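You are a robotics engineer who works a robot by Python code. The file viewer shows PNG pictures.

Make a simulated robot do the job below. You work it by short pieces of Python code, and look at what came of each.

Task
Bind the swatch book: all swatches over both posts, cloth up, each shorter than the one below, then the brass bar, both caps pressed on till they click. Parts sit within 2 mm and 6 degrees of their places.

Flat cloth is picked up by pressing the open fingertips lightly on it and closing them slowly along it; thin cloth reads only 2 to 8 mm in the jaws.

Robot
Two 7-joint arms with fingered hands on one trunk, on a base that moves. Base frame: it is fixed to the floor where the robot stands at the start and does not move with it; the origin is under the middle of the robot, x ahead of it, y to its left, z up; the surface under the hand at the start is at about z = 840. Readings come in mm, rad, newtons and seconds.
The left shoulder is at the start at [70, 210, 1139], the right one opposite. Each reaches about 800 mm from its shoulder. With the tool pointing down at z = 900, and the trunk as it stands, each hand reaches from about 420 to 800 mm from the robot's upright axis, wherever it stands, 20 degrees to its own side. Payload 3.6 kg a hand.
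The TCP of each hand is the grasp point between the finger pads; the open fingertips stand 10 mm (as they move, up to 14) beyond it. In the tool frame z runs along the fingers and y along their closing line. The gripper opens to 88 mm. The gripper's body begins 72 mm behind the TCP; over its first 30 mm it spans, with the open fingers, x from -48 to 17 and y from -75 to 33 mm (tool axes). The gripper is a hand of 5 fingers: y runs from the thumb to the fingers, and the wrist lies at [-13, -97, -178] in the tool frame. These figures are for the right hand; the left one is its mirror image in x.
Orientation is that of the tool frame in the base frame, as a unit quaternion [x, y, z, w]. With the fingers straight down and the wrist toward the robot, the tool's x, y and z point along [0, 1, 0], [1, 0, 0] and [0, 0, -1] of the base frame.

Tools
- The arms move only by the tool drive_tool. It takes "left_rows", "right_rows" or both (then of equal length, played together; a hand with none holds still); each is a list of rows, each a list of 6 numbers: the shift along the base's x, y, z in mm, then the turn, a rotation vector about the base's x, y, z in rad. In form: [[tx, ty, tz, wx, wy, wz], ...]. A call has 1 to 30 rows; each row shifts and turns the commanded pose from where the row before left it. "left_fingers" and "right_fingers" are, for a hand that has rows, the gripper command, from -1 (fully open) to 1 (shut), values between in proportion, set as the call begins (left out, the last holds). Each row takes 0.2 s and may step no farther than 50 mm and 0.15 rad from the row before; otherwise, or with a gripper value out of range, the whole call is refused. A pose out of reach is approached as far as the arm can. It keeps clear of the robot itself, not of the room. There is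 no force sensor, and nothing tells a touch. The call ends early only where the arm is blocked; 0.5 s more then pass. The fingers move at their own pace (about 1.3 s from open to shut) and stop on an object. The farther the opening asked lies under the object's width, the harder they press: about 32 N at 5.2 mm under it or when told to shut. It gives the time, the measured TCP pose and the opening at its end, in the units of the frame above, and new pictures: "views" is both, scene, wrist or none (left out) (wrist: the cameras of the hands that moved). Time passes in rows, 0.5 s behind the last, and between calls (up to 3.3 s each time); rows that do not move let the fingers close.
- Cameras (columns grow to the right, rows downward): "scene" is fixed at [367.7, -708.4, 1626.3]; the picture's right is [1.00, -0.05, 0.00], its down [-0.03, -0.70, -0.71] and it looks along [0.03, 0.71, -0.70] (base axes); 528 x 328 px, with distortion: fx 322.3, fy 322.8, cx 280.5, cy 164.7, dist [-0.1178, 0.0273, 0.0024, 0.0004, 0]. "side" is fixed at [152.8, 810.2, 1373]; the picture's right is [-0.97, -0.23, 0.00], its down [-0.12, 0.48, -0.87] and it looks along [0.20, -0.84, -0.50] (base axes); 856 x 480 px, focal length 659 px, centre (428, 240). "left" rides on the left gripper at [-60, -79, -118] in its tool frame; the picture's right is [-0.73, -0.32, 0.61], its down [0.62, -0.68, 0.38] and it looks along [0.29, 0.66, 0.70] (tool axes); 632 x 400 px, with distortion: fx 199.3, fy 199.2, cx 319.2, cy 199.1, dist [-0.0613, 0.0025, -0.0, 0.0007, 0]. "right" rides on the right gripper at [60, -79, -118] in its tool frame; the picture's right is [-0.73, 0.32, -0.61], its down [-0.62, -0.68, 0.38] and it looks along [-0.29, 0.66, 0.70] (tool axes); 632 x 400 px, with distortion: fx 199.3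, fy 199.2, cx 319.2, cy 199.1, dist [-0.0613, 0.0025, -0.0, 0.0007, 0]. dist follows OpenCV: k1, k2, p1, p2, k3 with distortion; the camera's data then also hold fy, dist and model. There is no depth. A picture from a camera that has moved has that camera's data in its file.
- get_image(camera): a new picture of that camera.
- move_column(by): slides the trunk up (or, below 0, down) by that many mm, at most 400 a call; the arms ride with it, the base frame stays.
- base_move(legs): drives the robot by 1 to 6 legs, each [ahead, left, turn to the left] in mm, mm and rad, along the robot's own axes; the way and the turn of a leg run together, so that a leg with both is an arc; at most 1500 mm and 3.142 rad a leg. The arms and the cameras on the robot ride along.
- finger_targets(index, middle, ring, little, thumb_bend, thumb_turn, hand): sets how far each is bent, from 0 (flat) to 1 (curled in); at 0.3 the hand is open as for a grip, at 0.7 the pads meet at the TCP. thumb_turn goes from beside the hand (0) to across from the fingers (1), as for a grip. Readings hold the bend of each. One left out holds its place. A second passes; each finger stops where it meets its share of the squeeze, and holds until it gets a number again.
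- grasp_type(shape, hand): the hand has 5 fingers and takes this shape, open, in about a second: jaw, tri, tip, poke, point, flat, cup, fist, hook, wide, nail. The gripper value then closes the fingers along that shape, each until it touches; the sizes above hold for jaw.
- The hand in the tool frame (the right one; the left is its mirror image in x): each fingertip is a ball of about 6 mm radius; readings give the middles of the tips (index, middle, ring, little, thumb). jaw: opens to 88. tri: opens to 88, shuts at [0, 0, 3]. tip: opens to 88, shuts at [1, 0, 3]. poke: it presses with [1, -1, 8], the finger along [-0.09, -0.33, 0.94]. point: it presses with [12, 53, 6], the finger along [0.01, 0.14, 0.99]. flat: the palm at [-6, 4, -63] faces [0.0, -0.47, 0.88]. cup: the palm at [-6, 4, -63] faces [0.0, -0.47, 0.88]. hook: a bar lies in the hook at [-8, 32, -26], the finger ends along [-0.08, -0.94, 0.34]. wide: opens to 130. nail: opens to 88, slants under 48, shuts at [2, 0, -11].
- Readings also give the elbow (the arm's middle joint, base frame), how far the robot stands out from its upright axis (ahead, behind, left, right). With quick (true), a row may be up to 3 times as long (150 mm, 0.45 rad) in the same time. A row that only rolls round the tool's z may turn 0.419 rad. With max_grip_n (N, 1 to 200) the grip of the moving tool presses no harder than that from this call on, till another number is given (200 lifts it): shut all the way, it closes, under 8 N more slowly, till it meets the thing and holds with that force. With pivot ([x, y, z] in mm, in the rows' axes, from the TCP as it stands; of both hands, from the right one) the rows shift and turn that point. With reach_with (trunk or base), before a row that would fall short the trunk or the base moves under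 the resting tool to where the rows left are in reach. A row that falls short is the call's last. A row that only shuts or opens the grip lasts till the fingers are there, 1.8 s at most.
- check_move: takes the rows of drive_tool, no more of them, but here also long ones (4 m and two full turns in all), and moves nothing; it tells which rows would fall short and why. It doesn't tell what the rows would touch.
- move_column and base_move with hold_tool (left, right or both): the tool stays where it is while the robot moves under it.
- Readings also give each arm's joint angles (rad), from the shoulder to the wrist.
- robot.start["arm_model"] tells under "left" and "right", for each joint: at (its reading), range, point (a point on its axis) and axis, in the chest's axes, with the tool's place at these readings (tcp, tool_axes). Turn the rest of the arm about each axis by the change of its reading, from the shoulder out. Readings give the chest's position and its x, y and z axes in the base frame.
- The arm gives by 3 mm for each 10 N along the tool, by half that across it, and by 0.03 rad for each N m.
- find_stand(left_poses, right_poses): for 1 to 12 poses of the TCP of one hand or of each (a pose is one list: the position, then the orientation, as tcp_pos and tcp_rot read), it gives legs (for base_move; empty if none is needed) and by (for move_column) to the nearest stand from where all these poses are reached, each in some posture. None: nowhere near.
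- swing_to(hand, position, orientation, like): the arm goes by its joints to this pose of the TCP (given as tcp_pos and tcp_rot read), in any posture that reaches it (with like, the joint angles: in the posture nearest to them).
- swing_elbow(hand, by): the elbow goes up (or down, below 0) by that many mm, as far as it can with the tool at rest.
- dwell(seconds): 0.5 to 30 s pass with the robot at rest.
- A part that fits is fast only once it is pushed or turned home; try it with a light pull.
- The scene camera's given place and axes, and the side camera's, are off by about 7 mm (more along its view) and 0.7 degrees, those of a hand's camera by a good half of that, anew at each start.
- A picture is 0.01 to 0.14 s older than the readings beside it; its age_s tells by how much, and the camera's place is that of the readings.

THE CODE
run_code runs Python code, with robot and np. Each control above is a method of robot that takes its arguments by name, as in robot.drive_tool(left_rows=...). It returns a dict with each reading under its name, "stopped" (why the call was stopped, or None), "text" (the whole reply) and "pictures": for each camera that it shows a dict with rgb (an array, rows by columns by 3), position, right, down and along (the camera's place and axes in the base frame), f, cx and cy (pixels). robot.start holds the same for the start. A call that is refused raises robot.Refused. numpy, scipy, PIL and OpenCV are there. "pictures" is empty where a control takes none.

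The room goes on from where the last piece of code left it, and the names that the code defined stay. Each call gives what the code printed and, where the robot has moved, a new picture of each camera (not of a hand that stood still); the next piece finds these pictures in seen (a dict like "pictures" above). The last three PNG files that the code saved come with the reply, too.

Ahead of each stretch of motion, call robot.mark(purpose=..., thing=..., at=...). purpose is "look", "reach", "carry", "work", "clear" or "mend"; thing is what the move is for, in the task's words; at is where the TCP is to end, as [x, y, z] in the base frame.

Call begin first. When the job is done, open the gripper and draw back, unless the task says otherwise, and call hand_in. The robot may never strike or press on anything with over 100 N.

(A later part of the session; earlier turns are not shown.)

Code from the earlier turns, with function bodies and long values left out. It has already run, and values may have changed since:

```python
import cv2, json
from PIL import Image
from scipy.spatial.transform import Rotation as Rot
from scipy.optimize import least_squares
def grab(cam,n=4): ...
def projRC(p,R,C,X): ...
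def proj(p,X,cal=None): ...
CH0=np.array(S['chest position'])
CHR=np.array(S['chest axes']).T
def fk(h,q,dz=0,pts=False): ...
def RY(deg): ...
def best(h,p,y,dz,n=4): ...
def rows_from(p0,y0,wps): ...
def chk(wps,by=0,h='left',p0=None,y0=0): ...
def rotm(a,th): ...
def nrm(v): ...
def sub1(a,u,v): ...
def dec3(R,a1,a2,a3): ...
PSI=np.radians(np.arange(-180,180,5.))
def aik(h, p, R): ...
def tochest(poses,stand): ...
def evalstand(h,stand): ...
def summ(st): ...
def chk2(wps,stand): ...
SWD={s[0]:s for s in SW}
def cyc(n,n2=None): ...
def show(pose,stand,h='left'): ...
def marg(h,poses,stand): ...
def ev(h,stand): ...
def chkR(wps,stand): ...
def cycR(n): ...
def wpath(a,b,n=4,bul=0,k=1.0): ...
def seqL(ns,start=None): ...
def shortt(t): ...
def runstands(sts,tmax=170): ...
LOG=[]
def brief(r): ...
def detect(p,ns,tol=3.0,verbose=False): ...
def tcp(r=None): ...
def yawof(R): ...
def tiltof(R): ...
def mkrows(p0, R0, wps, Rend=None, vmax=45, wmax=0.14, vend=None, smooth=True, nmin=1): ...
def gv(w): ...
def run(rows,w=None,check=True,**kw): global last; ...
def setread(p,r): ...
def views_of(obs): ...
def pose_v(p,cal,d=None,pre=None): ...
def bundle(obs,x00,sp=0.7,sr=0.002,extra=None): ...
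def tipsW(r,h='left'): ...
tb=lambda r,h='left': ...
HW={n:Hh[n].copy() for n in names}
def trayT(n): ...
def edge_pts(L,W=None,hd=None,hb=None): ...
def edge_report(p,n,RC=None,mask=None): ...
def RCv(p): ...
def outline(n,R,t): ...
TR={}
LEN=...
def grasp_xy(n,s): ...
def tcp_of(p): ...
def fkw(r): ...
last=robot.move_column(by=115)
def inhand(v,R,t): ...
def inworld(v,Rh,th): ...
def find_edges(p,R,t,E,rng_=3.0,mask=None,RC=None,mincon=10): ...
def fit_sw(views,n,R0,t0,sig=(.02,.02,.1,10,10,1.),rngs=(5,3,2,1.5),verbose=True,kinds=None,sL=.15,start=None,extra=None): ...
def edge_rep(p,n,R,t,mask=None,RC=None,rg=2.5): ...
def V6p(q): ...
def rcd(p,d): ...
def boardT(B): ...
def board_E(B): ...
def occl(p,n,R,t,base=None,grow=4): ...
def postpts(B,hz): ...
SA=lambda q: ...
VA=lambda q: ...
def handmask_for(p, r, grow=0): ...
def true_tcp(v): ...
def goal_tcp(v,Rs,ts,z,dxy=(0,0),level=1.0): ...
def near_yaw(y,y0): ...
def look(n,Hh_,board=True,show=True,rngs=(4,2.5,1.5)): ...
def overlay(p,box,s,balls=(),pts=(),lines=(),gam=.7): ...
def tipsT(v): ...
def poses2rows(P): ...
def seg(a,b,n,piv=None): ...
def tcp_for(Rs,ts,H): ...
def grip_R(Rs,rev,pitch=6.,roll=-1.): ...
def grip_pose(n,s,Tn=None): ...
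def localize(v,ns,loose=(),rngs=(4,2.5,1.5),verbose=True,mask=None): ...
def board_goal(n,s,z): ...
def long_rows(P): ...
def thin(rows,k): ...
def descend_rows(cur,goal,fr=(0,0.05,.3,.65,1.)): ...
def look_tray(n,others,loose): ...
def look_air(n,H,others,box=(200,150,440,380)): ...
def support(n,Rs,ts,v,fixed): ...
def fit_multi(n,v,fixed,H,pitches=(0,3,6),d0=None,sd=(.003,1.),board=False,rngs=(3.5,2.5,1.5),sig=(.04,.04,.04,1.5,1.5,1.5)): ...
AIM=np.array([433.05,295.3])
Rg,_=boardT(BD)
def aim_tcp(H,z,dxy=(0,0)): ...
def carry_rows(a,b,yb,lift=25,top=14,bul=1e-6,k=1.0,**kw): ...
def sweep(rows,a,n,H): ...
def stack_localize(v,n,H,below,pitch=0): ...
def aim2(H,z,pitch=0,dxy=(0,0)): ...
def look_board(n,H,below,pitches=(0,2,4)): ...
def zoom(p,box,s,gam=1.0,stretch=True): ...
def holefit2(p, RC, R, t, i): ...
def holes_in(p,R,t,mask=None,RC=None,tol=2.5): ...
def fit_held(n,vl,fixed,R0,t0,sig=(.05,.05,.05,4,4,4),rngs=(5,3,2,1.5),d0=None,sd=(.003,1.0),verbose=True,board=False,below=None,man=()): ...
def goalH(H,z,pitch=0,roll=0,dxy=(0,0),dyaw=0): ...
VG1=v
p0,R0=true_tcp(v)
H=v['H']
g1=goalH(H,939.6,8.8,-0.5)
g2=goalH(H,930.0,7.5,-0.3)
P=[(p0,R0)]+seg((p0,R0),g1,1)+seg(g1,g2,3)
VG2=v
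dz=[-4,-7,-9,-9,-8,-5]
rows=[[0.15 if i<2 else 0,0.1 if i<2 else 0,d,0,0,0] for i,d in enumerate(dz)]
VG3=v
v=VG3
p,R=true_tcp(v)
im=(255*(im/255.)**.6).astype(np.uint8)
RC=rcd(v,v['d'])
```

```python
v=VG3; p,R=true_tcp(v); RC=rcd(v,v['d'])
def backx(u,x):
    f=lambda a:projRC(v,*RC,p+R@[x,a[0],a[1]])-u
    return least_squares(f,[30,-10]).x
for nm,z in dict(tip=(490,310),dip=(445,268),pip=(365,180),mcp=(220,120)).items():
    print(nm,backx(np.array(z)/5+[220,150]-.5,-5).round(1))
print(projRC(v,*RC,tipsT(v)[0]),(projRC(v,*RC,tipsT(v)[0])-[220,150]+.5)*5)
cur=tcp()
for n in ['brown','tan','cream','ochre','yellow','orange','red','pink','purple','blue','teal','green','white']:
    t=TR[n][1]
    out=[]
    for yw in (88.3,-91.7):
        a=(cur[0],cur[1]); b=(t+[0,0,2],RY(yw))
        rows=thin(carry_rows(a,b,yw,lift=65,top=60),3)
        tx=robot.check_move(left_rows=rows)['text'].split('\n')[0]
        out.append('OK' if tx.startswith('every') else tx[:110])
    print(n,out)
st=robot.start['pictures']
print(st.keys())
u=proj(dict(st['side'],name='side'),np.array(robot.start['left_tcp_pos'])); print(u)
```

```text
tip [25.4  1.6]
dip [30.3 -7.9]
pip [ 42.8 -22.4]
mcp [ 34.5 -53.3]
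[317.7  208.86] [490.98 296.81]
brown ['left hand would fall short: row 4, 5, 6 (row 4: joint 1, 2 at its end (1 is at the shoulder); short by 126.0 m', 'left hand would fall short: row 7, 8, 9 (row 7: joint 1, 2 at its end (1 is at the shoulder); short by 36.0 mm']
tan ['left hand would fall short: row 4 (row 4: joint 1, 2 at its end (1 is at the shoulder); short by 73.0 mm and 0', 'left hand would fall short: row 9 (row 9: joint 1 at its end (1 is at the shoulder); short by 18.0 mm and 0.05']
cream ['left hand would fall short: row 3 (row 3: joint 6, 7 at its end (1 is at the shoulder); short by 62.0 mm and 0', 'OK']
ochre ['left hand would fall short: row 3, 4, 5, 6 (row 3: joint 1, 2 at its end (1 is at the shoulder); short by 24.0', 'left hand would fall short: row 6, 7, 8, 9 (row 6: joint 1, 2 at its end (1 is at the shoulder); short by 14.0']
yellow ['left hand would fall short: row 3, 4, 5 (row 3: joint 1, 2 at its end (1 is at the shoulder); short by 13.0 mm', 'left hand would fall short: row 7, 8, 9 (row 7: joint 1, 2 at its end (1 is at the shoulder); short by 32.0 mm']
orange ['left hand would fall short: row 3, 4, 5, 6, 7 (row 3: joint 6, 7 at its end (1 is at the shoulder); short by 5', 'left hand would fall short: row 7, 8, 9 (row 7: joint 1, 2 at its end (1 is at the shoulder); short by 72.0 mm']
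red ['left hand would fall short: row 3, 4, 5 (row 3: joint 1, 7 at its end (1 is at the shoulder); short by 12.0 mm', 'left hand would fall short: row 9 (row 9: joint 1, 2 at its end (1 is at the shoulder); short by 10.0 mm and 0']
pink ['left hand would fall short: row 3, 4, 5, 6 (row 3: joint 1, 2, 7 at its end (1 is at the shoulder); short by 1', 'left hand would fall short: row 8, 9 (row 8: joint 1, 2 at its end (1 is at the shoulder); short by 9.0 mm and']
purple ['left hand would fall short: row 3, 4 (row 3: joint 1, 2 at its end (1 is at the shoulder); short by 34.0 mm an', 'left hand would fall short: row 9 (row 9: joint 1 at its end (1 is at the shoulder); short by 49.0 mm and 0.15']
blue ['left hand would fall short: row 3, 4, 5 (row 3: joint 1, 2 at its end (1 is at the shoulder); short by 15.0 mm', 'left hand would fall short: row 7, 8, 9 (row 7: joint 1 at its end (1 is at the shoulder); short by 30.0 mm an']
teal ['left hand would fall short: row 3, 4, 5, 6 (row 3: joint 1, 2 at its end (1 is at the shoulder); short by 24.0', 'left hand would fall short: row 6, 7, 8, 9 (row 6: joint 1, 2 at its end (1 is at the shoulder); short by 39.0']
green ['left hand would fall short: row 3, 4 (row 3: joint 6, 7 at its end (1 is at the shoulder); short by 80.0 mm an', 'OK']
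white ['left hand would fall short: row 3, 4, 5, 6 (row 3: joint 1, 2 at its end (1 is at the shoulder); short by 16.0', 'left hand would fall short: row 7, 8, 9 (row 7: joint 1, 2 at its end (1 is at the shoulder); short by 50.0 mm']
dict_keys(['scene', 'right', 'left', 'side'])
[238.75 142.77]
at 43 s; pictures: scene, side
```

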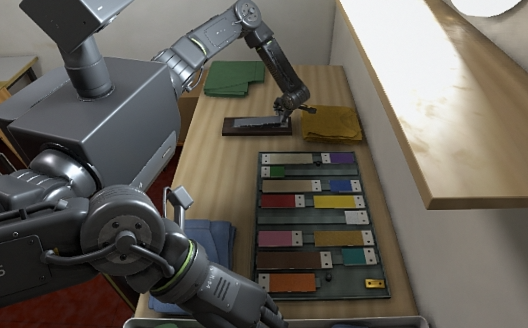

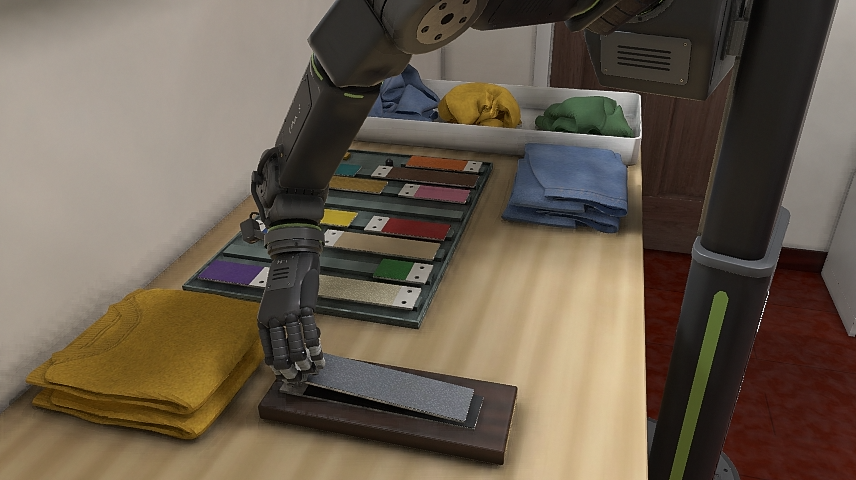

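```python
def ck(rows):
    tx=robot.check_move(left_rows=rows)['text'].split('\n')[0]
    return 'OK' if tx.startswith('every') else tx
Z0=1.7
def gpose(n,s,pitch=-2.,roll=-1.,Tn=None):
    Rs,ts=Tn or TR[n]; return ts+Rs@[-s,0,Z0],grip_R(Rs,SWD[n][4],pitch,roll)
gp=gpose('brown',2); print(gp,yawof(gp[1]),np.degrees(tiltof(gp[1])))
a=true_tcp(VG3); b=(gp[0]+[0,0,18],gp[1])
for kw in [dict(),dict(bul=60),dict(bul=-60),dict(k=0),dict(k=2)]:
    rows=carry_rows(a,b,-90,lift=68,top=80,**kw); print(kw,len(rows),ck(rows[:30] if len(rows)<=30 else thin(rows,2))[:600])
print([ (r['t'],np.round(r['left_joint angles'],2).tolist(),np.round(r['left_tcp_pos']).tolist()) for r in LOG if 'left_tcp_pos' in r])
```

```text
(array([ 513.43, -288.56,  860.43]), array([[ 1.  , -0.03,  0.03],
       [-0.03, -1.  , -0.02],
       [ 0.03,  0.02, -1.  ]])) -91.67745550789977 [-1.06 -1.97 -0.  ]
{} 27 left hand would fall short: row 22, 23, 24, 25, 26, 27 (row 22: joint 1, 2 at its end (1 is at the shoulder); short by 9.0 mm and 0.052 rad; another posture of the arm reaches the last pose; with reach_with the robot looks for a place from which the rows are in reach)
{'bul': 60} 27 left hand would fall short: row 21, 22, 23, 24, 25, 26, 27 (row 21: joint 1, 2 at its end (1 is at the shoulder); short by 10.0 mm and 0.052 rad; another posture of the arm reaches the last pose; with reach_with the robot looks for a place from which the rows are in reach)
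{'bul': -60} 27 left hand would fall short: row 23, 24, 25, 26, 27 (row 23: joint 1, 2 at its end (1 is at the shoulder); short by 20.0 mm and 0.14 rad; another posture of the arm reaches the last pose; with reach_with the robot looks for a place from which the rows are in reach)
{'k': 0} 27 left hand would fall short: row 23, 24, 25, 26, 27 (row 23: joint 1, 2 at its end (1 is at the shoulder); short by 9.0 mm and 0.035 rad; another posture of the arm reaches the last pose; with reach_with the robot looks for a place from which the rows are in reach)
{'k': 2} 27 left hand would fall short: row 19, 20, 21, 23, 24, 25, 26, 27 (row 19: joint 1, 2 at its end (1 is at the shoulder); short by 34.0 mm and 0.14 rad; another posture of the arm reaches the last pose; with reach_with the robot looks for a place from which the rows are in reach)
[(2.0, [2.16, 0.75, -1.92, 1.87, 1.4, -1.22, 1.16], [571.0, -215.0, 1083.0]), (5.0, [1.76, 1.16, -1.92, 2.11, 1.85, -0.79, -0.51], [463.0, -152.0, 925.0]), (7.0, [1.67, 1.11, -1.98, 2.03, 1.8, -0.68, -0.56], [472.0, -157.0, 875.0]), (8.1, [1.63, 1.1, -1.99, 2.01, 1.8, -0.65, -0.59], [474.0, -153.0, 860.0]), (8.5, [1.63, 1.1, -1.99, 2.01, 1.8, -0.65, -0.58], [475.0, -154.0, 861.0]), (9.7, [1.63, 1.1, -1.99, 2.01, 1.8, -0.65, -0.58], [475.0, -154.0, 861.0]), (11.7, [1.66, 1.1, -2.02, 2.01, 1.81, -0.64, -0.59], [475.0, -155.0, 974.0]), (14.5, [1.43, 2.05, -1.88, 1.75, 2.25, -1.25, -1.86], [362.0, 229.0, 963.0]), (16.0, [1.29, 1.92, -1.89, 1.4, 2.43, -1.36, -2.14], [362.0, 298.0, 944.0]), (17.3, [1.29, 1.9, -1.94, 1.39, 2.44, -1.33, -2.17], [360.0, 296.0, 931.0]), (19.3, [1.39, 2.06, -2.02, 1.6, 2.38, -0.95, -2.32], [380.0, 300.0, 913.0]), (19.9, [1.39, 2.05, -2.03, 1.6, 2.39, -0.94, -2.32], [380.0, 299.0, 912.0]), (21.3, [1.39, 2.06, -2.02, 1.6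, 2.38, -0.94, -2.32], [380.0, 298.0, 912.0]), (23.8, [1.36, 2.01, -2.1, 1.63, 2.28, -0.77, -2.32], [378.0, 303.0, 879.0]), (24.9, [1.35, 2.01, -2.08, 1.64, 2.27, -0.78, -2.31], [379.0, 302.0, 882.0]), (27.6, [1.08, 1.39, -1.68, 1.64, 2.26, -0.84, -1.47], [478.0, 38.0, 872.0]), (29.0, [1.05, 1.37, -1.68, 1.61, 2.28, -0.83, -1.52], [478.0, 40.0, 860.0]), (29.6, [1.05, 1.37, -1.68, 1.61, 2.29, -0.83, -1.52], [477.0, 38.0, 859.0]), (31.0, [1.05, 1.37, -1.68, 1.61, 2.29, -0.83, -1.52], [477.0, 38.0, 859.0]), (32.4, [1.1, 1.43, -1.65, 1.69, 2.23, -0.88, -1.43], [478.0, 38.0, 895.0]), (37.9, [0.9, 1.85, -1.51, 2.04, 0.87, -1.37, 2.32], [428.0, 298.0, 945.0]), (39.1, [0.59, 1.79, -1.22, 1.94, 1.0, -1.41, 2.22], [425.0, 299.0, 942.0]), (40.4, [-0.17, 1.84, -0.57, 1.86, 1.18, -1.4, 2.21], [426.0, 295.0, 943.0]), (41.7, [-0.34, 1.83, -0.43, 1.83, 1.19, -1.4, 2.19], [425.0, 295.0, 931.0]), (43.4, [-0.72, 1.83, -0.16, 1.75, 1.18, -1.32, 2.25], [425.0, 295.0, 891.0])]
at 43 s; pictures: scene, side
```

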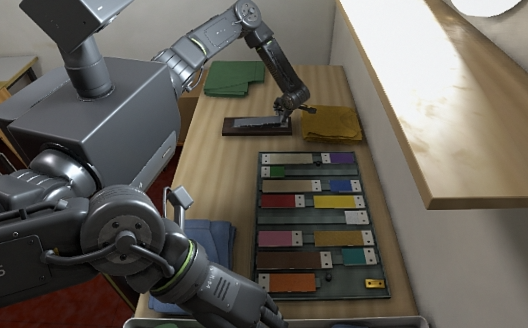

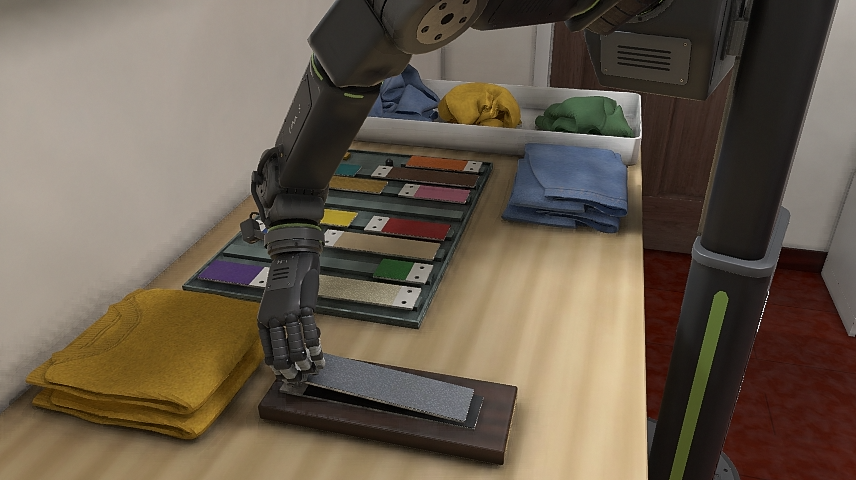

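```python
res={}
for name,wps in dict(
  A=[(425,295,957,88.5),(440,260,985,30),(450,200,985,-40),(470,100,975,-85),(505,-200,930,-91.7)],
  B=[(425,295,957,88.5),(480,230,1000,10),(460,150,1000,-60),(470,0,975,-91.7),(505,-200,930,-91.7)],
  C=[(425,295,957,88.5),(400,250,985,20),(380,150,985,-50),(420,0,965,-91.7),(505,-200,930,-91.7)],
  D=[(425,295,957,88.5),(480,280,975,20),(450,230,975,-50),(440,130,965,-91.7),(505,-200,920,-91.7)],
  E=[(425,295,957,88.5),(480,280,1030,20),(450,200,1060,-50),(440,50,1040,-91.7),(505,-200,940,-91.7)],
  ).items():
    rows=mkrows(a[0],a[1],wps+[(*b[0],-91.7)],Rend=b[1],wmax=.148,vmax=48); res[name]=rows
    print(name,len(rows),ck(rows[:30] if len(rows)<=30 else thin(rows,2))[:300])
```

```text
A 33 left hand would fall short: row 15, 16, 17 (row 15: joint 1, 2 at its end (1 is at the shoulder); short by 17.0 mm and 0.0 rad; another posture of the arm reaches the last pose; with reach_with the robot looks for a place from which the rows are in reach)
B 32 left hand would fall short: row 15, 16 (row 15: joint 1, 2 at its end (1 is at the shoulder); short by 64.0 mm and 0.017 rad; another posture of the arm reaches the last pose; with reach_with the robot looks for a place from which the rows are in reach)
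C 32 OK
D 34 left hand would fall short: row 16, 17 (row 16: joint 1, 2 at its end (1 is at the shoulder); short by 69.0 mm and 0.017 rad; another posture of the arm reaches the last pose; with reach_with the robot looks for a place from which the rows are in reach)
E 34 OK
at 43 s; pictures: scene, side
```

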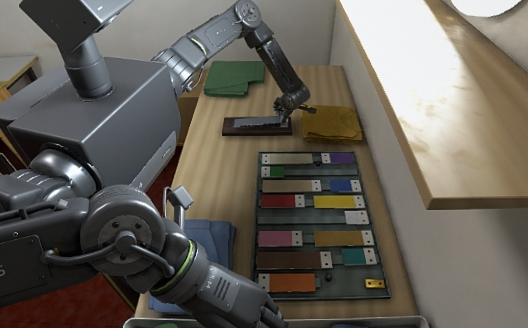

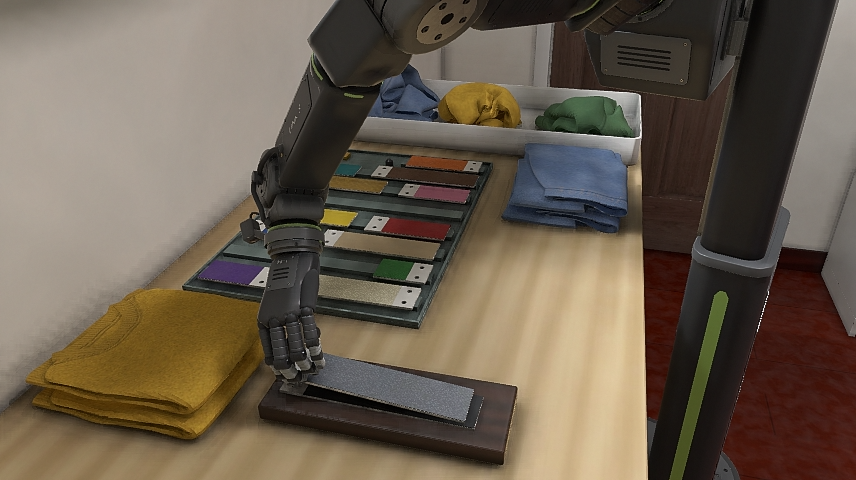

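```python
robot.mark(purpose='clear',thing='grey swatch',at=[425,295,958])
run([[0,0,0,0,0,0],[0,0,8,0,0,0],[0,0,18,0,0,0],[0,0,24,0,0,0],[0,0,18,0,0,0]],w=55)
def look_stack(n,below,z=None):
    v=setread(grab('left',3),last); vs=grab('side',4); vc=grab('scene',4); v['vs']=vs; v['vc']=vc
    z=TR[below][1][2]+3 if z is None else z
    R0_,t0_=Rg,np.array([AIM[0],AIM[1],z])
    Rs,ts=fit_sw([(vs,handmask_for(vs,last),None)],n,R0_,t0_,sig=(.003,.003,.03,.5,.5,.3),rngs=(3,2,1.5))
    ln=outline(n,Rs,ts)
    Image.fromarray(np.vstack([zoom(vs,(255,330,515,450),6,.8),overlay(vs,(255,330,515,450),6,lines=ln)])).save('a.png')
    v['sw']=(Rs,ts); return v
VS=look_stack('grey','black'); Image.fromarray(zoom(VS,(240,170,440,400),5,.7)).save('b.png')
```

```text
t 45.8 None [425.1 295.4 958.3] yaw 88.49 tilt [ 3.35 18.14] w 57.2 q [-0.46  2.08 -0.46  1.87  1.37 -1.2   2.23] el [ 300.  232. 1363.] chest 1254.1
grey t [433.85 295.69 869.68] yaw -1.27 head up 0.07 roll 0.22 sd [0.15 0.16 0.19 0.17 0.29 0.24] n [(201, 0)] med 0.28
at 46 s; pictures: scene, left, side, a.png, b.png
```

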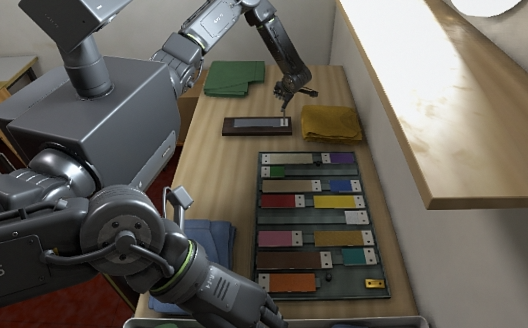

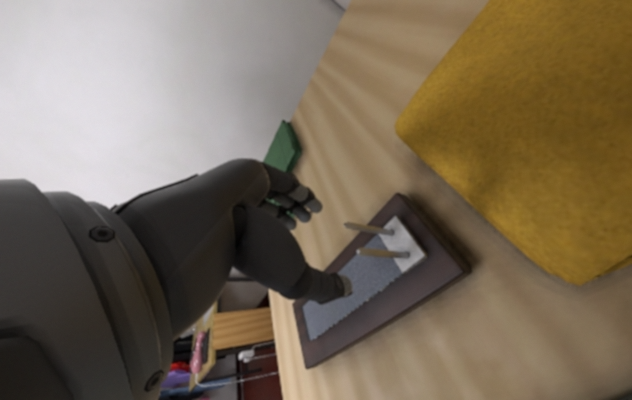

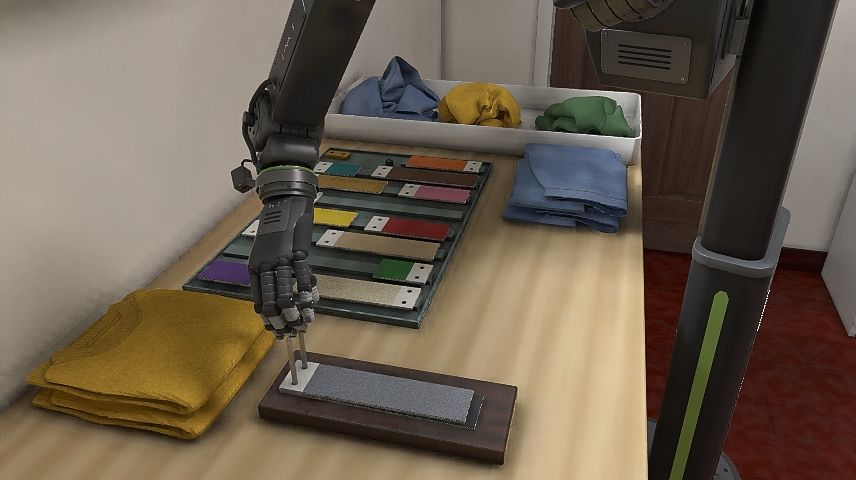

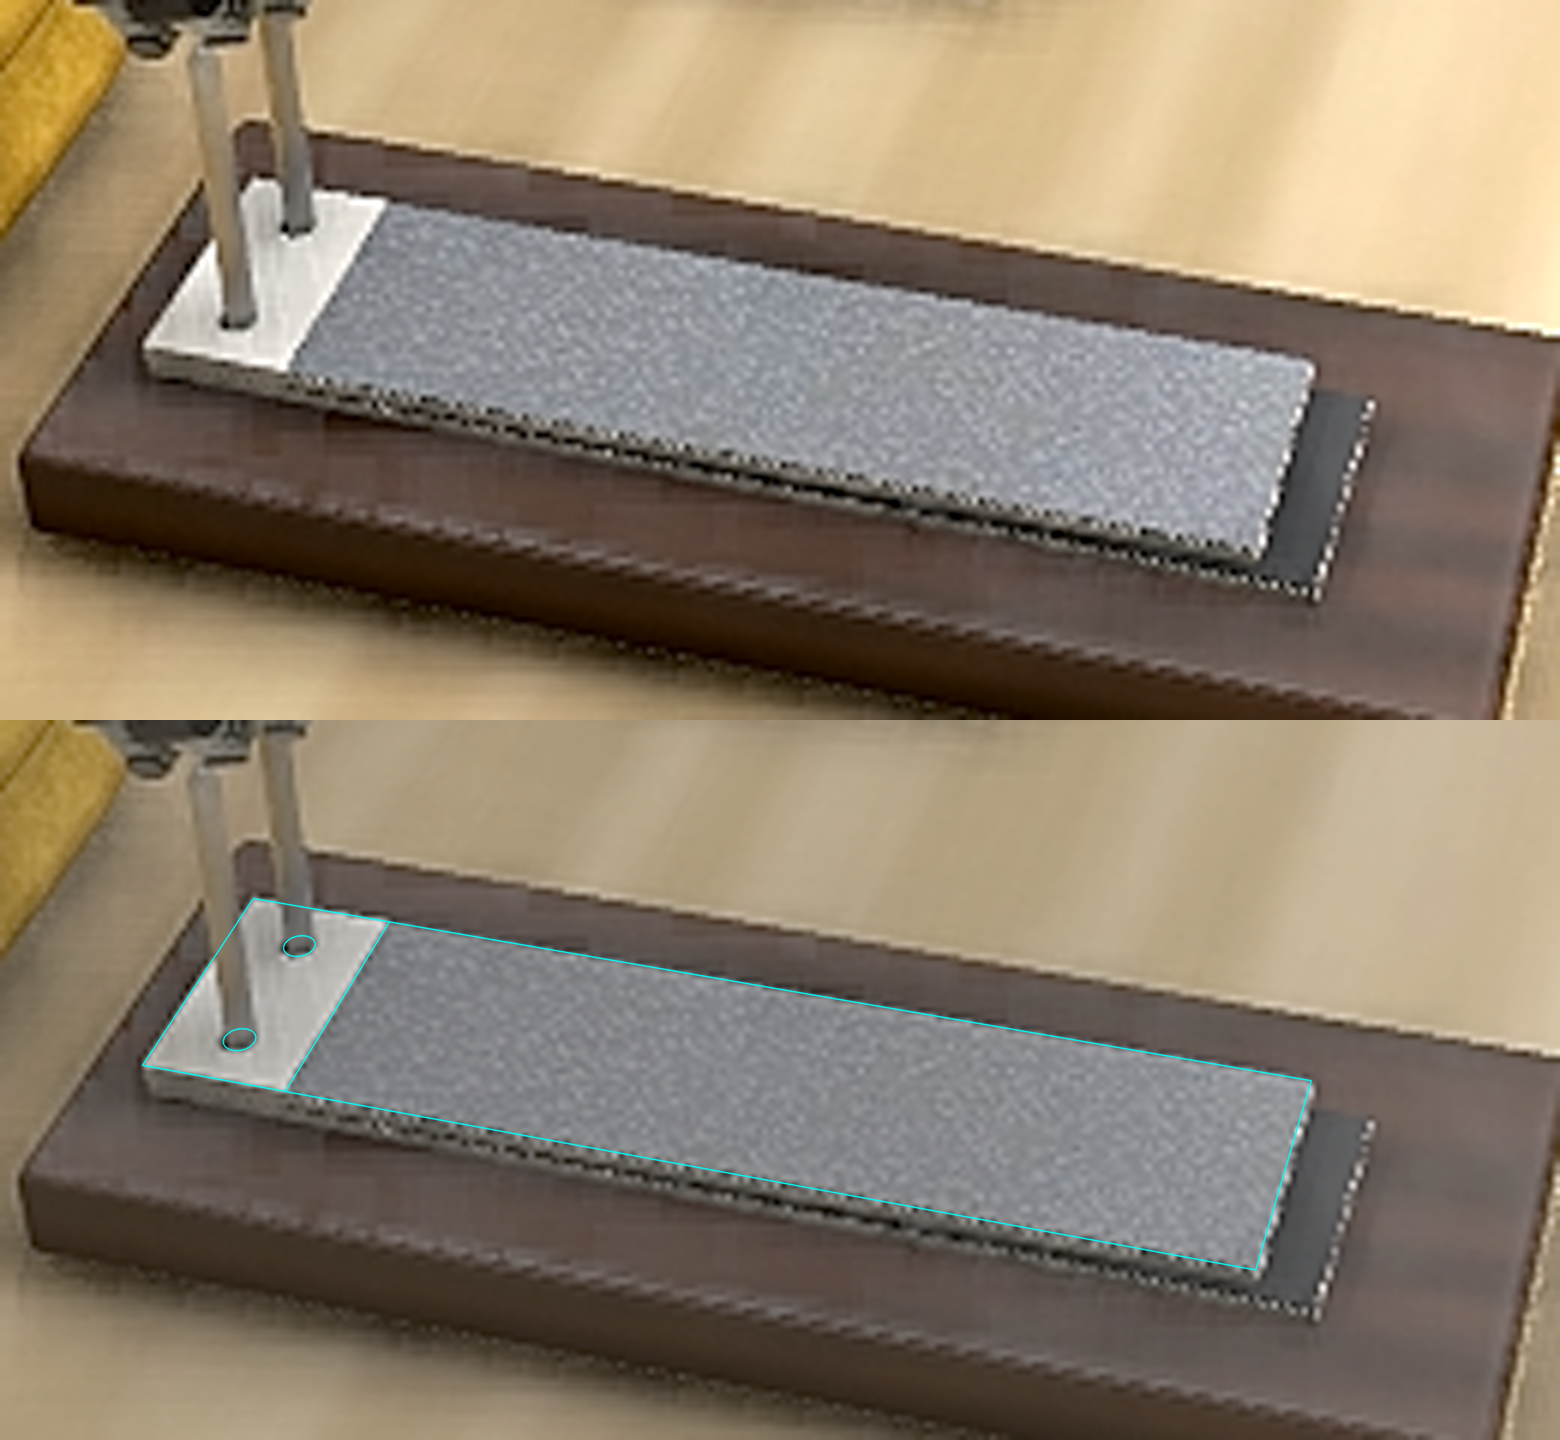

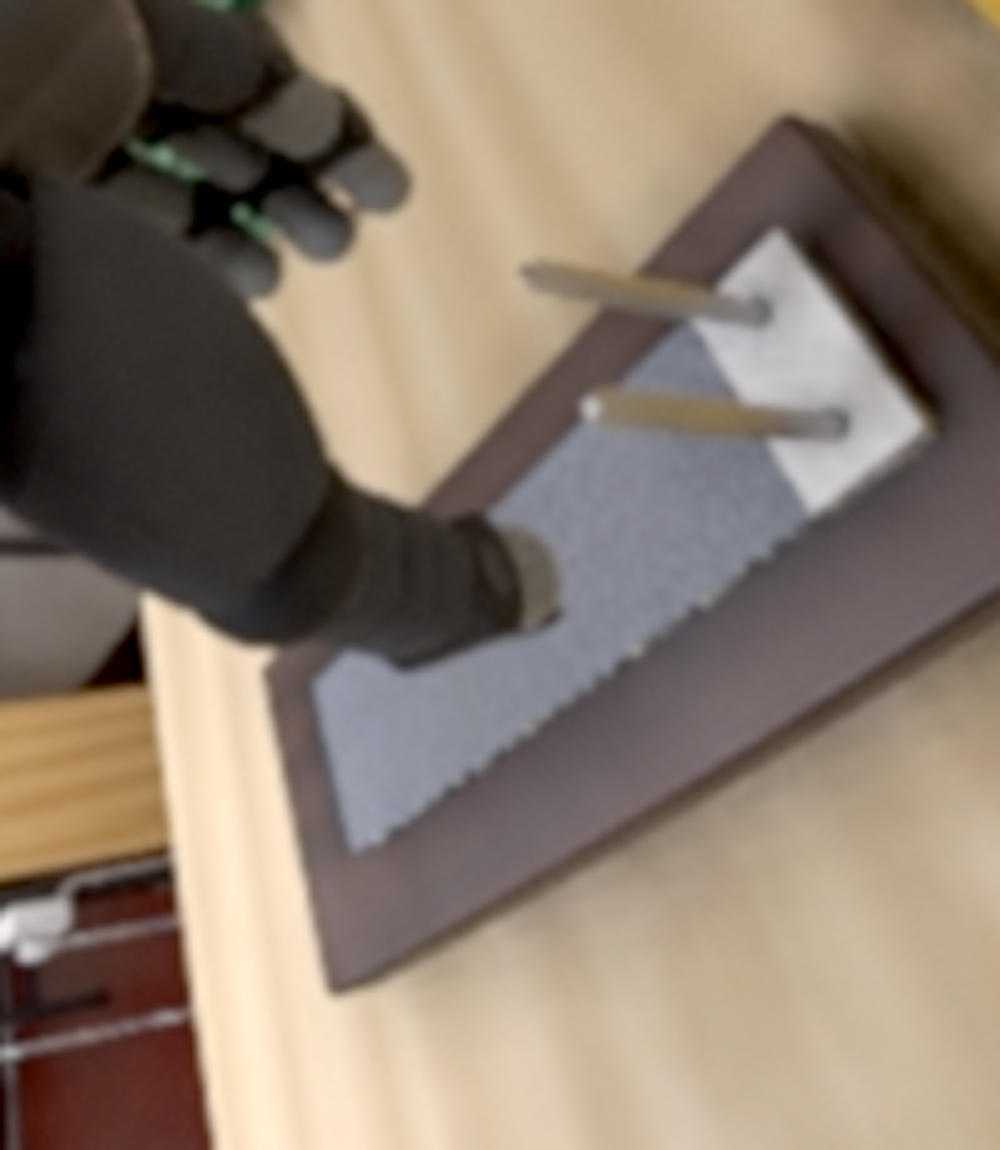

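```python
TR['grey']=(Rot.from_euler('z',-1.27,degrees=True).as_matrix(),np.array([433.4,295.5,869.6])); BELOW='grey'; AIM=np.array([432.9,295.3])
a=(tcp()[0]+[-.5,.5,-1],tcp()[1]); gp=gpose('brown',2); b=(gp[0]+[0,0,20],gp[1])
cands={}
for name,wps in dict(
  A=[(425,255,970,40),(430,130,970,-30),(470,-60,950,-80),(508,-230,912,-91.7)],
  C=[(405,250,975,25),(385,140,975,-45),(420,-10,960,-85),(503,-220,915,-91.7)],
  F=[(405,250,975,35),(385,130,975,-30),(420,-20,960,-75),(503,-220,915,-91.7)],
  ).items():
    rows=mkrows(a[0],a[1],wps+[(*b[0],-91.7)],Rend=b[1],wmax=.145,vmax=48); cands[name]=rows
    print(name,len(rows),ck(rows[:30] if len(rows)<=30 else thin(rows,2))[:200])
```

```text
A 28 left hand would fall short: row 25, 26, 27, 28 (row 25: joint 1, 2 at its end (1 is at the shoulder); short by 17.0 mm and 0.017 rad; another posture of the arm reaches the last pose; with reach_with 
C 30 left hand would fall short: row 27, 28, 29, 30 (row 27: joint 1, 2 at its end (1 is at the shoulder); short by 13.0 mm and 0.0 rad; another posture of the arm reaches the last pose; with reach_with th
F 28 left hand would fall short: row 25, 26, 27, 28 (row 25: joint 1, 2 at its end (1 is at the shoulder); short by 13.0 mm and 0.017 rad; another posture of the arm reaches the last pose; with reach_with
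at 46 s; pictures: scene, side
```

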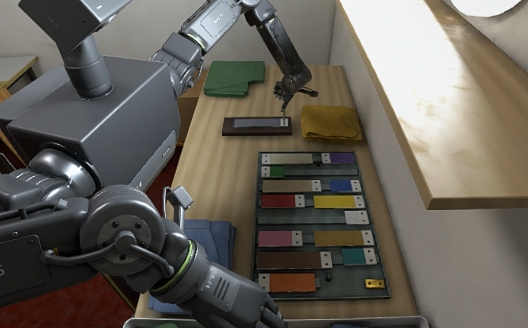

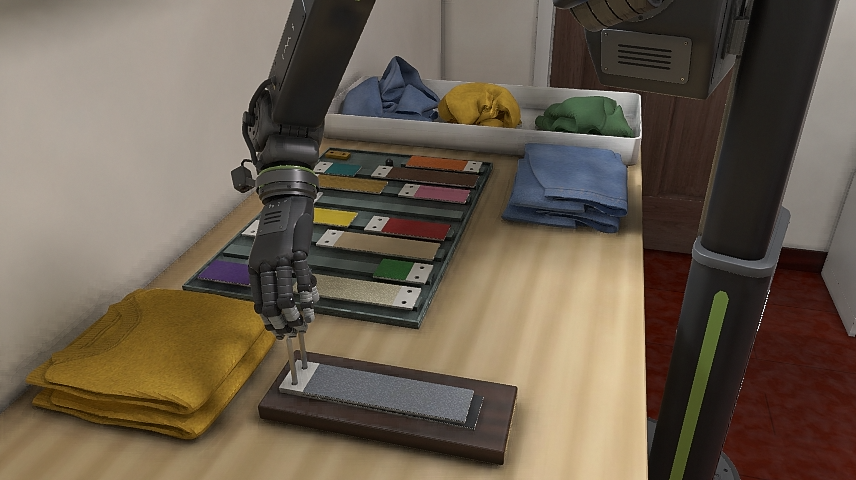

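```python
Cp=np.array(last['chest position']); Ca=np.array(last['chest axes']).T
def fkw(q,pts=False):
    t,Rt,P,Z=fk('left',q,0,True); T=lambda X:((X-CH0)@CHR)@Ca.T+Cp
    return (T(t),Ca@CHR.T@Rt,T(P)) if pts else (T(t),Ca@CHR.T@Rt)
q0=np.array(last['left_joint angles']); print(fkw(q0)[0],tcp()[0])
def allik(p,R):
    q,mg,el=aik('left',((p-Cp)@Ca)[None],(Ca.T@R)[None]); return q[0],mg[0],el[0]@Ca.T+Cp
q,mg,el=allik(*tcp())
for k in range(4):
    for i in range(len(PSI)):
        if mg[k,i]>0: print(k,round(PSI[i],2),q[k,i].round(2),el[i].round(),round(mg[k,i],2))
print()
q,mg,el=allik(b[0]+[0,0,70],b[1])
for k in range(4):
    for i in range(len(PSI)):
        if mg[k,i]>0: print(k,round(PSI[i],2),q[k,i].round(2),el[i].round(),round(mg[k,i],2))
```

```text
0.55  2.17 -0.46  1.87 -1.7   1.1  -0.89] [ 318.  211. 1378.] 0.31
0 -0.35 [-0.6   2.23 -0.47  1.87 -1.66  1.03 -0.88] [ 329.  197. 1385.] 0.34
0 -0.26 [-0.65  2.29 -0.49  1.87 -1.61  0.96 -0.88] [ 340.  182. 1390.] 0.28
0 -0.17 [-0.7   2.35 -0.51  1.87 -1.56  0.89 -0.88] [ 350.  166. 1394.] 0.22
0 -0.09 [-0.75  2.41 -0.53  1.87 -1.51  0.82 -0.88] [ 361.  150. 1397.] 0.16
0 0.0 [-0.79  2.47 -0.55  1.87 -1.45  0.74 -0.89] [ 371.  134. 1398.] 0.1
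0 0.09 [-0.84  2.53 -0.58  1.87 -1.39  0.67 -0.91] [ 380.  117. 1397.] 0.04
1 -0.79 [-0.28  1.92 -0.49  1.87  1.26 -1.38  2.18] [ 274.  259. 1336.] 0.03
1 -0.7 [-0.36  1.98 -0.46  1.87  1.31 -1.31  2.2 ] [ 284.  249. 1348.] 0.1
1 -0.61 [-0.43  2.04 -0.45  1.87  1.35 -1.24  2.22] [ 295.  237. 1359.] 0.17
1 -0.52 [-0.5   2.11 -0.45  1.87  1.4  -1.17  2.24] [ 306.  225. 1369.] 0.24
1 -0.44 [-0.55  2.17 -0.46  1.87  1.44 -1.1   2.25] [ 318.  211. 1378.] 0.31
1 -0.35 [-0.6   2.23 -0.47  1.87  1.49 -1.03  2.26] [ 329.  197. 1385.] 0.34
1 -0.26 [-0.65  2.29 -0.49  1.87  1.53 -0.96  2.26] [ 340.  182. 1390.] 0.28
1 -0.17 [-0.7   2.35 -0.51  1.87  1.58 -0.89  2.26] [ 350.  166. 1394.] 0.22
1 -0.09 [-0.75  2.41 -0.53  1.87  1.63 -0.82  2.26] [ 361.  150. 1397.] 0.16
1 0.0 [-0.79  2.47 -0.55  1.87  1.69 -0.74  2.25] [ 371.  134. 1398.] 0.1
1 0.09 [-0.84  2.53 -0.58  1.87  1.75 -0.67  2.23] [ 380.  117. 1397.] 0.04
2 0.09 [ 2.3   0.62  2.56  1.87 -1.39  0.67 -0.91] [ 380.  117. 1397.] 0.0
2 0.17 [ 2.26  0.56  2.53  1.87 -1.32  0.6  -0.93] [ 389.  100. 1394.] 0.03
2 0.26 [ 2.21  0.5   2.5   1.87 -1.24  0.54 -0.97] [ 398.   82. 1390.] 0.06
2 0.35 [ 2.16  0.45  2.47  1.87 -1.14  0.47 -1.03] [ 405.   66. 1385.] 0.09
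2 0.44 [ 2.11  0.4   2.44  1.87 -1.02  0.41 -1.11] [ 412.   49. 1378.] 0.13
2 0.52 [ 2.07  0.35  2.4   1.87 -0.86  0.35 -1.22] [ 419.   33. 1369.] 0.17
2 0.61 [ 2.02  0.3   2.36  1.87 -0.65  0.3  -1.39] [ 424.   17. 1359.] 0.2
2 0.7 [ 1.97  0.25  2.32  1.87 -0.39  0.26 -1.61] [ 428.    2. 1348.] 0.24
2 0.79 [ 1.91  0.2   2.28  1.87 -0.07  0.25 -1.89] [ 432.  -13. 1336.] 0.29
2 0.87 [ 1.86  0.16  2.23  1.87  0.26  0.25 -2.18] [ 435.  -27. 1322.] 0.33
2 0.96 [ 1.8   0.12  2.19  1.87  0.55  0.28 -2.43] [ 436.  -39. 1307.] 0.38
2 1.05 [ 1.75  0.08  2.14  1.87  0.78  0.33 -2.62] [ 437.  -51. 1292.] 0.38
2 1.13 [ 1.69  0.04  2.09  1.87  0.96  0.38 -2.75] [ 437.  -61. 1276.] 0.25
2 1.22 [ 1.63  0.01  2.04  1.87  1.09  0.44 -2.84] [ 436.  -71. 1258.] 0.16
2 1.31 [ 1.57 -0.02  1.98  1.87  1.2   0.51 -2.91] [ 434.  -79. 1241.] 0.09
2 1.4 [ 1.5  -0.04  1.93  1.87  1.29  0.58 -2.95] [ 431.  -85. 1223.] 0.05
2 1.48 [ 1.44 -0.06  1.87  1.87  1.36  0.65 -2.98] [ 427.  -91. 1205.] 0.02
2 2.09 [ 0.96 -0.11  1.44  1.87  1.73  1.14 -3.  ] [ 376.  -86. 1081.] 0.0
2 2.18 [ 0.89 -0.09  1.38  1.87  1.77  1.22 -2.99] [ 366.  -80. 1065.] 0.02
2 2.27 [ 0.83 -0.08  1.32  1.87  1.82  1.29 -2.97] [ 356.  -72. 1051.] 0.03
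2 2.36 [ 0.76 -0.06  1.26  1.87  1.86  1.35 -2.95] [ 346.  -63. 1037.] 0.05
3 0.09 [ 2.3   0.62  2.56  1.87  1.75 -0.67  2.23] [ 380.  117. 1397.] 0.0
3 0.17 [ 2.26  0.56  2.53  1.87  1.82 -0.6   2.21] [ 389.  100. 1394.] 0.03
3 0.26 [ 2.21  0.5   2.5   1.87  1.9  -0.54  2.17] [ 398.   82. 1390.] 0.06
3 0.35 [ 2.16  0.45  2.47  1.87  2.   -0.47  2.11] [ 405.   66. 1385.] 0.09
3 0.44 [ 2.11  0.4   2.44  1.87  2.13 -0.41  2.03] [ 412.   49. 1378.] 0.13
3 0.52 [ 2.07  0.35  2.4   1.87  2.28 -0.35  1.92] [ 419.   33. 1369.] 0.17
3 0.61 [ 2.02  0.3   2.36  1.87  2.49 -0.3   1.75] [ 424.   17. 1359.] 0.2
3 0.7 [ 1.97  0.25  2.32  1.87  2.75 -0.26  1.53] [ 428.    2. 1348.] 0.11
3 0.96 [ 1.8   0.12  2.19  1.87 -2.59 -0.28  0.71] [ 436.  -39. 1307.] 0.27
3 1.05 [ 1.75  0.08  2.14  1.87 -2.36 -0.33  0.52] [ 437.  -51. 1292.] 0.43
3 1.13 [ 1.69  0.04  2.09  1.87 -2.18 -0.38  0.39] [ 437.  -61. 1276.] 0.45
3 1.22 [ 1.63  0.01  2.04  1.87 -2.05 -0.44  0.3 ] [ 436.  -71. 1258.] 0.41
3 1.31 [ 1.57 -0.02  1.98  1.87 -1.94 -0.51  0.23] [ 434.  -79. 1241.] 0.38
3 1.4 [ 1.5  -0.04  1.93  1.87 -1.85 -0.58  0.19] [ 431.  -85. 1223.] 0.36
3 1.48 [ 1.44 -0.06  1.87  1.87 -1.78 -0.65  0.16] [ 427.  -91. 1205.] 0.34
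3 1.57 [ 1.37 -0.08  1.81  1.87 -1.71 -0.72  0.14] [ 422.  -94. 1186.] 0.32
3 1.66 [ 1.3  -0.1   1.75  1.87 -1.66 -0.79  0.13] [ 416.  -97. 1168.] 0.3
3 1.75 [ 1.24 -0.11  1.69  1.87 -1.6  -0.86  0.12] [ 409.  -98. 1150.] 0.29
3 1.83 [ 1.17 -0.11  1.63  1.87 -1.55 -0.93  0.12] [ 402.  -97. 1132.] 0.29
3 1.92 [ 1.1  -0.11  1.56  1.87 -1.5  -1.    0.12] [ 394.  -95. 1114.] 0.29
3 2.01 [ 1.03 -0.11  1.5   1.87 -1.46 -1.07  0.13] [ 385.  -91. 1097.] 0.29
3 2.09 [ 0.96 -0.11  1.44  1.87 -1.41 -1.14  0.14] [ 376.  -86. 1081.] 0.27
3 2.18 [ 0.89 -0.09  1.38  1.87 -1.37 -1.22  0.16] [ 366.  -80. 1065.] 0.2
3 2.27 [ 0.83 -0.08  1.32  1.87 -1.32 -1.29  0.17] [ 356.  -72. 1051.] 0.13
3 2.36 [ 0.76 -0.06  1.26  1.87 -1.28 -1.35  0.19] [ 346.  -63. 1037.] 0.06

2 -2.44 [ 0.66  0.4  -0.64  1.65 -2.08  1.37  2.55] [ 354.   34. 1040.] 0.04
2 -2.36 [ 0.71  0.45 -0.72  1.65 -2.03  1.31  2.58] [ 363.   44. 1052.] 0.1
2 -2.27 [ 0.75  0.5  -0.81  1.65 -1.98  1.26  2.61] [ 371.   53. 1064.] 0.16
2 -2.18 [ 0.81  0.54 -0.89  1.65 -1.93  1.19  2.64] [ 379.   61. 1077.] 0.22
2 -2.09 [ 0.87  0.57 -0.99  1.65 -1.88  1.13  2.66] [ 387.   68. 1091.] 0.28
2 -2.01 [ 0.93  0.61 -1.08  1.65 -1.83  1.07  2.68] [ 394.   73. 1106.] 0.32
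2 -1.92 [ 1.    0.63 -1.18  1.65 -1.78  1.01  2.7 ] [ 401.   77. 1122.] 0.3
2 -1.83 [ 1.08  0.65 -1.29  1.65 -1.73  0.94  2.71] [ 408.   80. 1138.] 0.29
2 -1.75 [ 1.15  0.67 -1.4   1.65 -1.68  0.88  2.73] [ 414.   81. 1154.] 0.28
2 -1.66 [ 1.23  0.68 -1.51  1.65 -1.63  0.81  2.73] [ 419.   81. 1171.] 0.27
2 -1.57 [ 1.31  0.68 -1.62  1.65 -1.58  0.74  2.74] [ 424.   80. 1187.] 0.27
2 -1.48 [ 1.39  0.67 -1.73  1.65 -1.52  0.68  2.73] [ 428.   77. 1204.] 0.27
2 -1.4 [ 1.47  0.66 -1.84  1.65 -1.45  0.61  2.72] [ 432.   73. 1221.] 0.28
2 -1.31 [ 1.55  0.64 -1.94  1.65 -1.38  0.55  2.71] [ 434.   67. 1237.] 0.3
2 -1.22 [ 1.62  0.61 -2.04  1.65 -1.29  0.49  2.67] [ 436.   61. 1253.] 0.33
2 -1.13 [ 1.68  0.58 -2.14  1.65 -1.19  0.42  2.63] [ 438.   53. 1268.] 0.38
2 -1.05 [ 1.74  0.54 -2.23  1.65 -1.07  0.36  2.55] [ 438.   44. 1283.] 0.33
2 -0.96 [ 1.8   0.5  -2.32  1.65 -0.91  0.31  2.44] [ 438.   33. 1297.] 0.24
2 -0.87 [ 1.85  0.46 -2.41  1.65 -0.69  0.26  2.28] [ 437.   22. 1311.] 0.16
2 -0.79 [ 1.89  0.41 -2.49  1.65 -0.41  0.23  2.05] [ 435.   10. 1323.] 0.08
2 -0.7 [ 1.93  0.36 -2.56  1.65 -0.06  0.21  1.75] [ 433.   -3. 1334.] 0.0
3 -2.44 [ 0.66  0.4  -0.64  1.65  1.07 -1.37 -0.59] [ 354.   34. 1040.] 0.04
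3 -2.36 [ 0.71  0.45 -0.72  1.65  1.12 -1.32 -0.56] [ 363.   44. 1052.] 0.1
3 -2.27 [ 0.75  0.5  -0.81  1.65  1.17 -1.26 -0.53] [ 371.   53. 1064.] 0.16
3 -2.18 [ 0.81  0.54 -0.89  1.65  1.21 -1.19 -0.5 ] [ 379.   61. 1077.] 0.22
3 -2.09 [ 0.87  0.57 -0.99  1.65  1.26 -1.13 -0.48] [ 387.   68. 1091.] 0.28
3 -2.01 [ 0.93  0.61 -1.08  1.65  1.31 -1.07 -0.46] [ 394.   73. 1106.] 0.34
3 -1.92 [ 1.    0.63 -1.18  1.65  1.36 -1.01 -0.44] [ 401.   77. 1122.] 0.41
3 -1.83 [ 1.08  0.65 -1.29  1.65  1.41 -0.94 -0.43] [ 408.   80. 1138.] 0.47
3 -1.75 [ 1.15  0.67 -1.4   1.65  1.46 -0.88 -0.42] [ 414.   81. 1154.] 0.54
3 -1.66 [ 1.23  0.68 -1.51  1.65  1.51 -0.81 -0.41] [ 419.   81. 1171.] 0.6
3 -1.57 [ 1.31  0.68 -1.62  1.65  1.57 -0.74 -0.4 ] [ 424.   80. 1187.] 0.67
3 -1.48 [ 1.39  0.67 -1.73  1.65  1.63 -0.68 -0.41] [ 428.   77. 1204.] 0.73
3 -1.4 [ 1.47  0.66 -1.84  1.65  1.69 -0.61 -0.42] [ 432.   73. 1221.] 0.73
3 -1.31 [ 1.55  0.64 -1.94  1.65  1.76 -0.55 -0.44] [ 434.   67. 1237.] 0.62
3 -1.22 [ 1.62  0.61 -2.04  1.65  1.85 -0.49 -0.47] [ 436.   61. 1253.] 0.52
3 -1.13 [ 1.68  0.58 -2.14  1.65  1.95 -0.42 -0.51] [ 438.   53. 1268.] 0.42
3 -1.05 [ 1.74  0.54 -2.23  1.65  2.07 -0.36 -0.59] [ 438.   44. 1283.] 0.33
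3 -0.96 [ 1.8   0.5  -2.32  1.65  2.24 -0.31 -0.7 ] [ 438.   33. 1297.] 0.24
3 -0.87 [ 1.85  0.46 -2.41  1.65  2.45 -0.26 -0.86] [ 437.   22. 1311.] 0.16
3 -0.79 [ 1.89  0.41 -2.49  1.65  2.73 -0.23 -1.09] [ 435.   10. 1323.] 0.08
at 46 s; pictures: none, as the robot has not moved
```

```python
q,mg,el=allik(b[0]+[0,0,70],b[1]); i=np.argmin(np.abs(PSI+1.48)); q1=q[3,i]
for s in np.linspace(0,1,13):
    t,Rt,P=fkw(q0+(q1-q0)*s,True); print(round(s,2),t.round(),round(yawof(Rt)),np.degrees(tiltof(Rt))[:2].round(),'el',P[3].round(),'wr',P[5].round())
# row paths that keep the wrist close in
for name,wps in dict(
  G=[(400,250,975,20),(360,150,975,-50),(380,40,960,-91.7),(495,-220,915,-91.7)],
  H=[(380,270,975,20),(340,170,965,-50),(380,20,950,-91.7),(495,-220,915,-91.7)],
  I=[(380,260,975,30),(345,140,950,-30),(390,-30,930,-80),(495,-220,905,-91.7)],
  J=[(400,240,965,45),(370,130,935,-10),(400,-30,920,-65),(495,-220,905,-91.7)],
  K=[(400,250,985,20),(380,150,985,-50),(420,0,965,-91.7),(505,-200,930,-91.7)],
  ).items():
    rows=mkrows(a[0],a[1],wps+[(*b[0],-91.7)],Rend=b[1],wmax=.149,vmax=49.5); cands[name]=rows
    print(name,len(rows),ck(rows[:30])[:100])
```

```text
0.0 [423. 297. 958.] 89 [ 3. 18.] el [ 301.  231. 1366.] wr [ 463.  190. 1126.]
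0.08 [407. 285. 933.] 83 [-6. 22.] el [ 276.  255. 1344.] wr [ 453.  208. 1115.]
0.17 [398. 259. 904.] 74 [-14.  26.] el [ 259.  272. 1315.] wr [ 445.  214. 1096.]
0.25 [397. 220. 877.] 63 [-20.  30.] el [ 250.  281. 1281.] wr [ 443.  207. 1074.]
0.33 [403. 171. 854.] 49 [-24.  34.] el [ 249.  282. 1246.] wr [ 447.  188. 1052.]
0.42 [415. 115. 839.] 32 [-24.  38.] el [ 258.  276. 1212.] wr [ 456.  157. 1033.]
0.5 [430.  54. 833.] 14 [-22.  41.] el [ 275.  262. 1184.] wr [ 470.  117. 1021.]
0.58 [448. -10. 836.] -5 [-18.  41.] el [ 298.  241. 1162.] wr [ 487.   70. 1018.]
0.67 [465. -73. 847.] -24 [-12.  38.] el [ 325.  215. 1149.] wr [ 502.   18. 1025.]
0.75 [ 480. -133.  866.] -42 [-7. 31.] el [ 355.  184. 1147.] wr [ 515.  -37. 1041.]
0.83 [ 493. -190.  890.] -59 [-3. 22.] el [ 384.  150. 1156.] wr [ 523.  -90. 1064.]
0.92 [ 504. -242.  919.] -76 [-1. 11.] el [ 409.  114. 1175.] wr [ 526. -142. 1094.]
1.0 [ 513. -289.  950.] -92 [-1. -2.] el [ 428.   77. 1204.] wr [ 523. -189. 1127.]
G 31 OK
H 31 OK
I 28 left hand would fall short: row 25, 26, 27, 28 (row 25: joint 1, 2 at its end (1 is at the shoulder)
J 26 left hand would fall short: row 23, 24, 25, 26 (row 23: joint 1, 2 at its end (1 is at the shoulder)
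K 30 left hand would fall short: row 27, 28, 29, 30 (row 27: joint 1, 2 at its end (1 is at the shoulder)
at 46 s; pictures: scene, side
```

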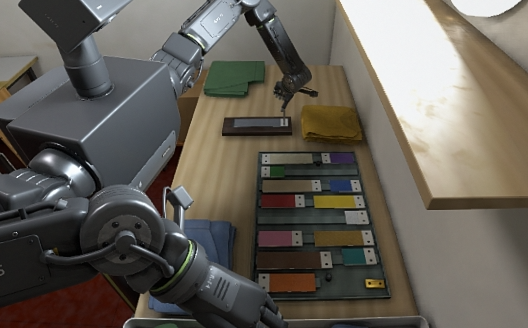

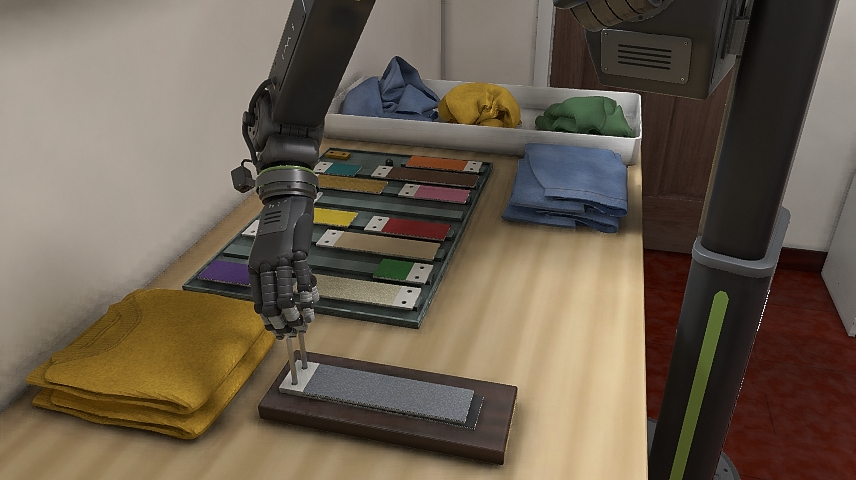

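```python
ok=None
for wps in ([(400,250,972,22),(360,150,972,-48),(380,30,955,-90),(495,-220,912,-91.7)],
            [(398,250,972,24),(358,150,970,-44),(380,20,955,-88),(495,-220,912,-91.7)],
            [(385,262,972,24),(345,160,965,-44),(385,10,950,-88),(495,-220,912,-91.7)],
            [(380,270,975,20),(340,170,965,-50),(380,20,950,-91.7),(495,-220,915,-91.7)]):
    rows=mkrows(a[0],a[1],wps+[(*b[0],-91.7)],Rend=b[1],wmax=.146,vmax=49.5)
    mx=np.abs([[np.linalg.norm(r[:3]),np.linalg.norm(r[3:])] for r in rows]).max(0)
    c=ck(rows) if len(rows)<=30 else 'long'
    print(len(rows),mx.round(3),c[:100], ck(thin(rows[:2],2)+rows[2:-2]+thin(rows[-2:]+[[0,0,-20,0,0,0]],3))[:100] if len(rows)<=32 else '')
    if c=='OK' and ok is None and mx[0]<50 and mx[1]<.15: ok=rows
print(ok is not None)
```

```text
31 [48.78  0.14] long OK
31 [48.03  0.14] long OK
30 [49.45  0.15] OK OK
31 [49.13  0.14] long OK
True
at 46 s; pictures: scene, side
```

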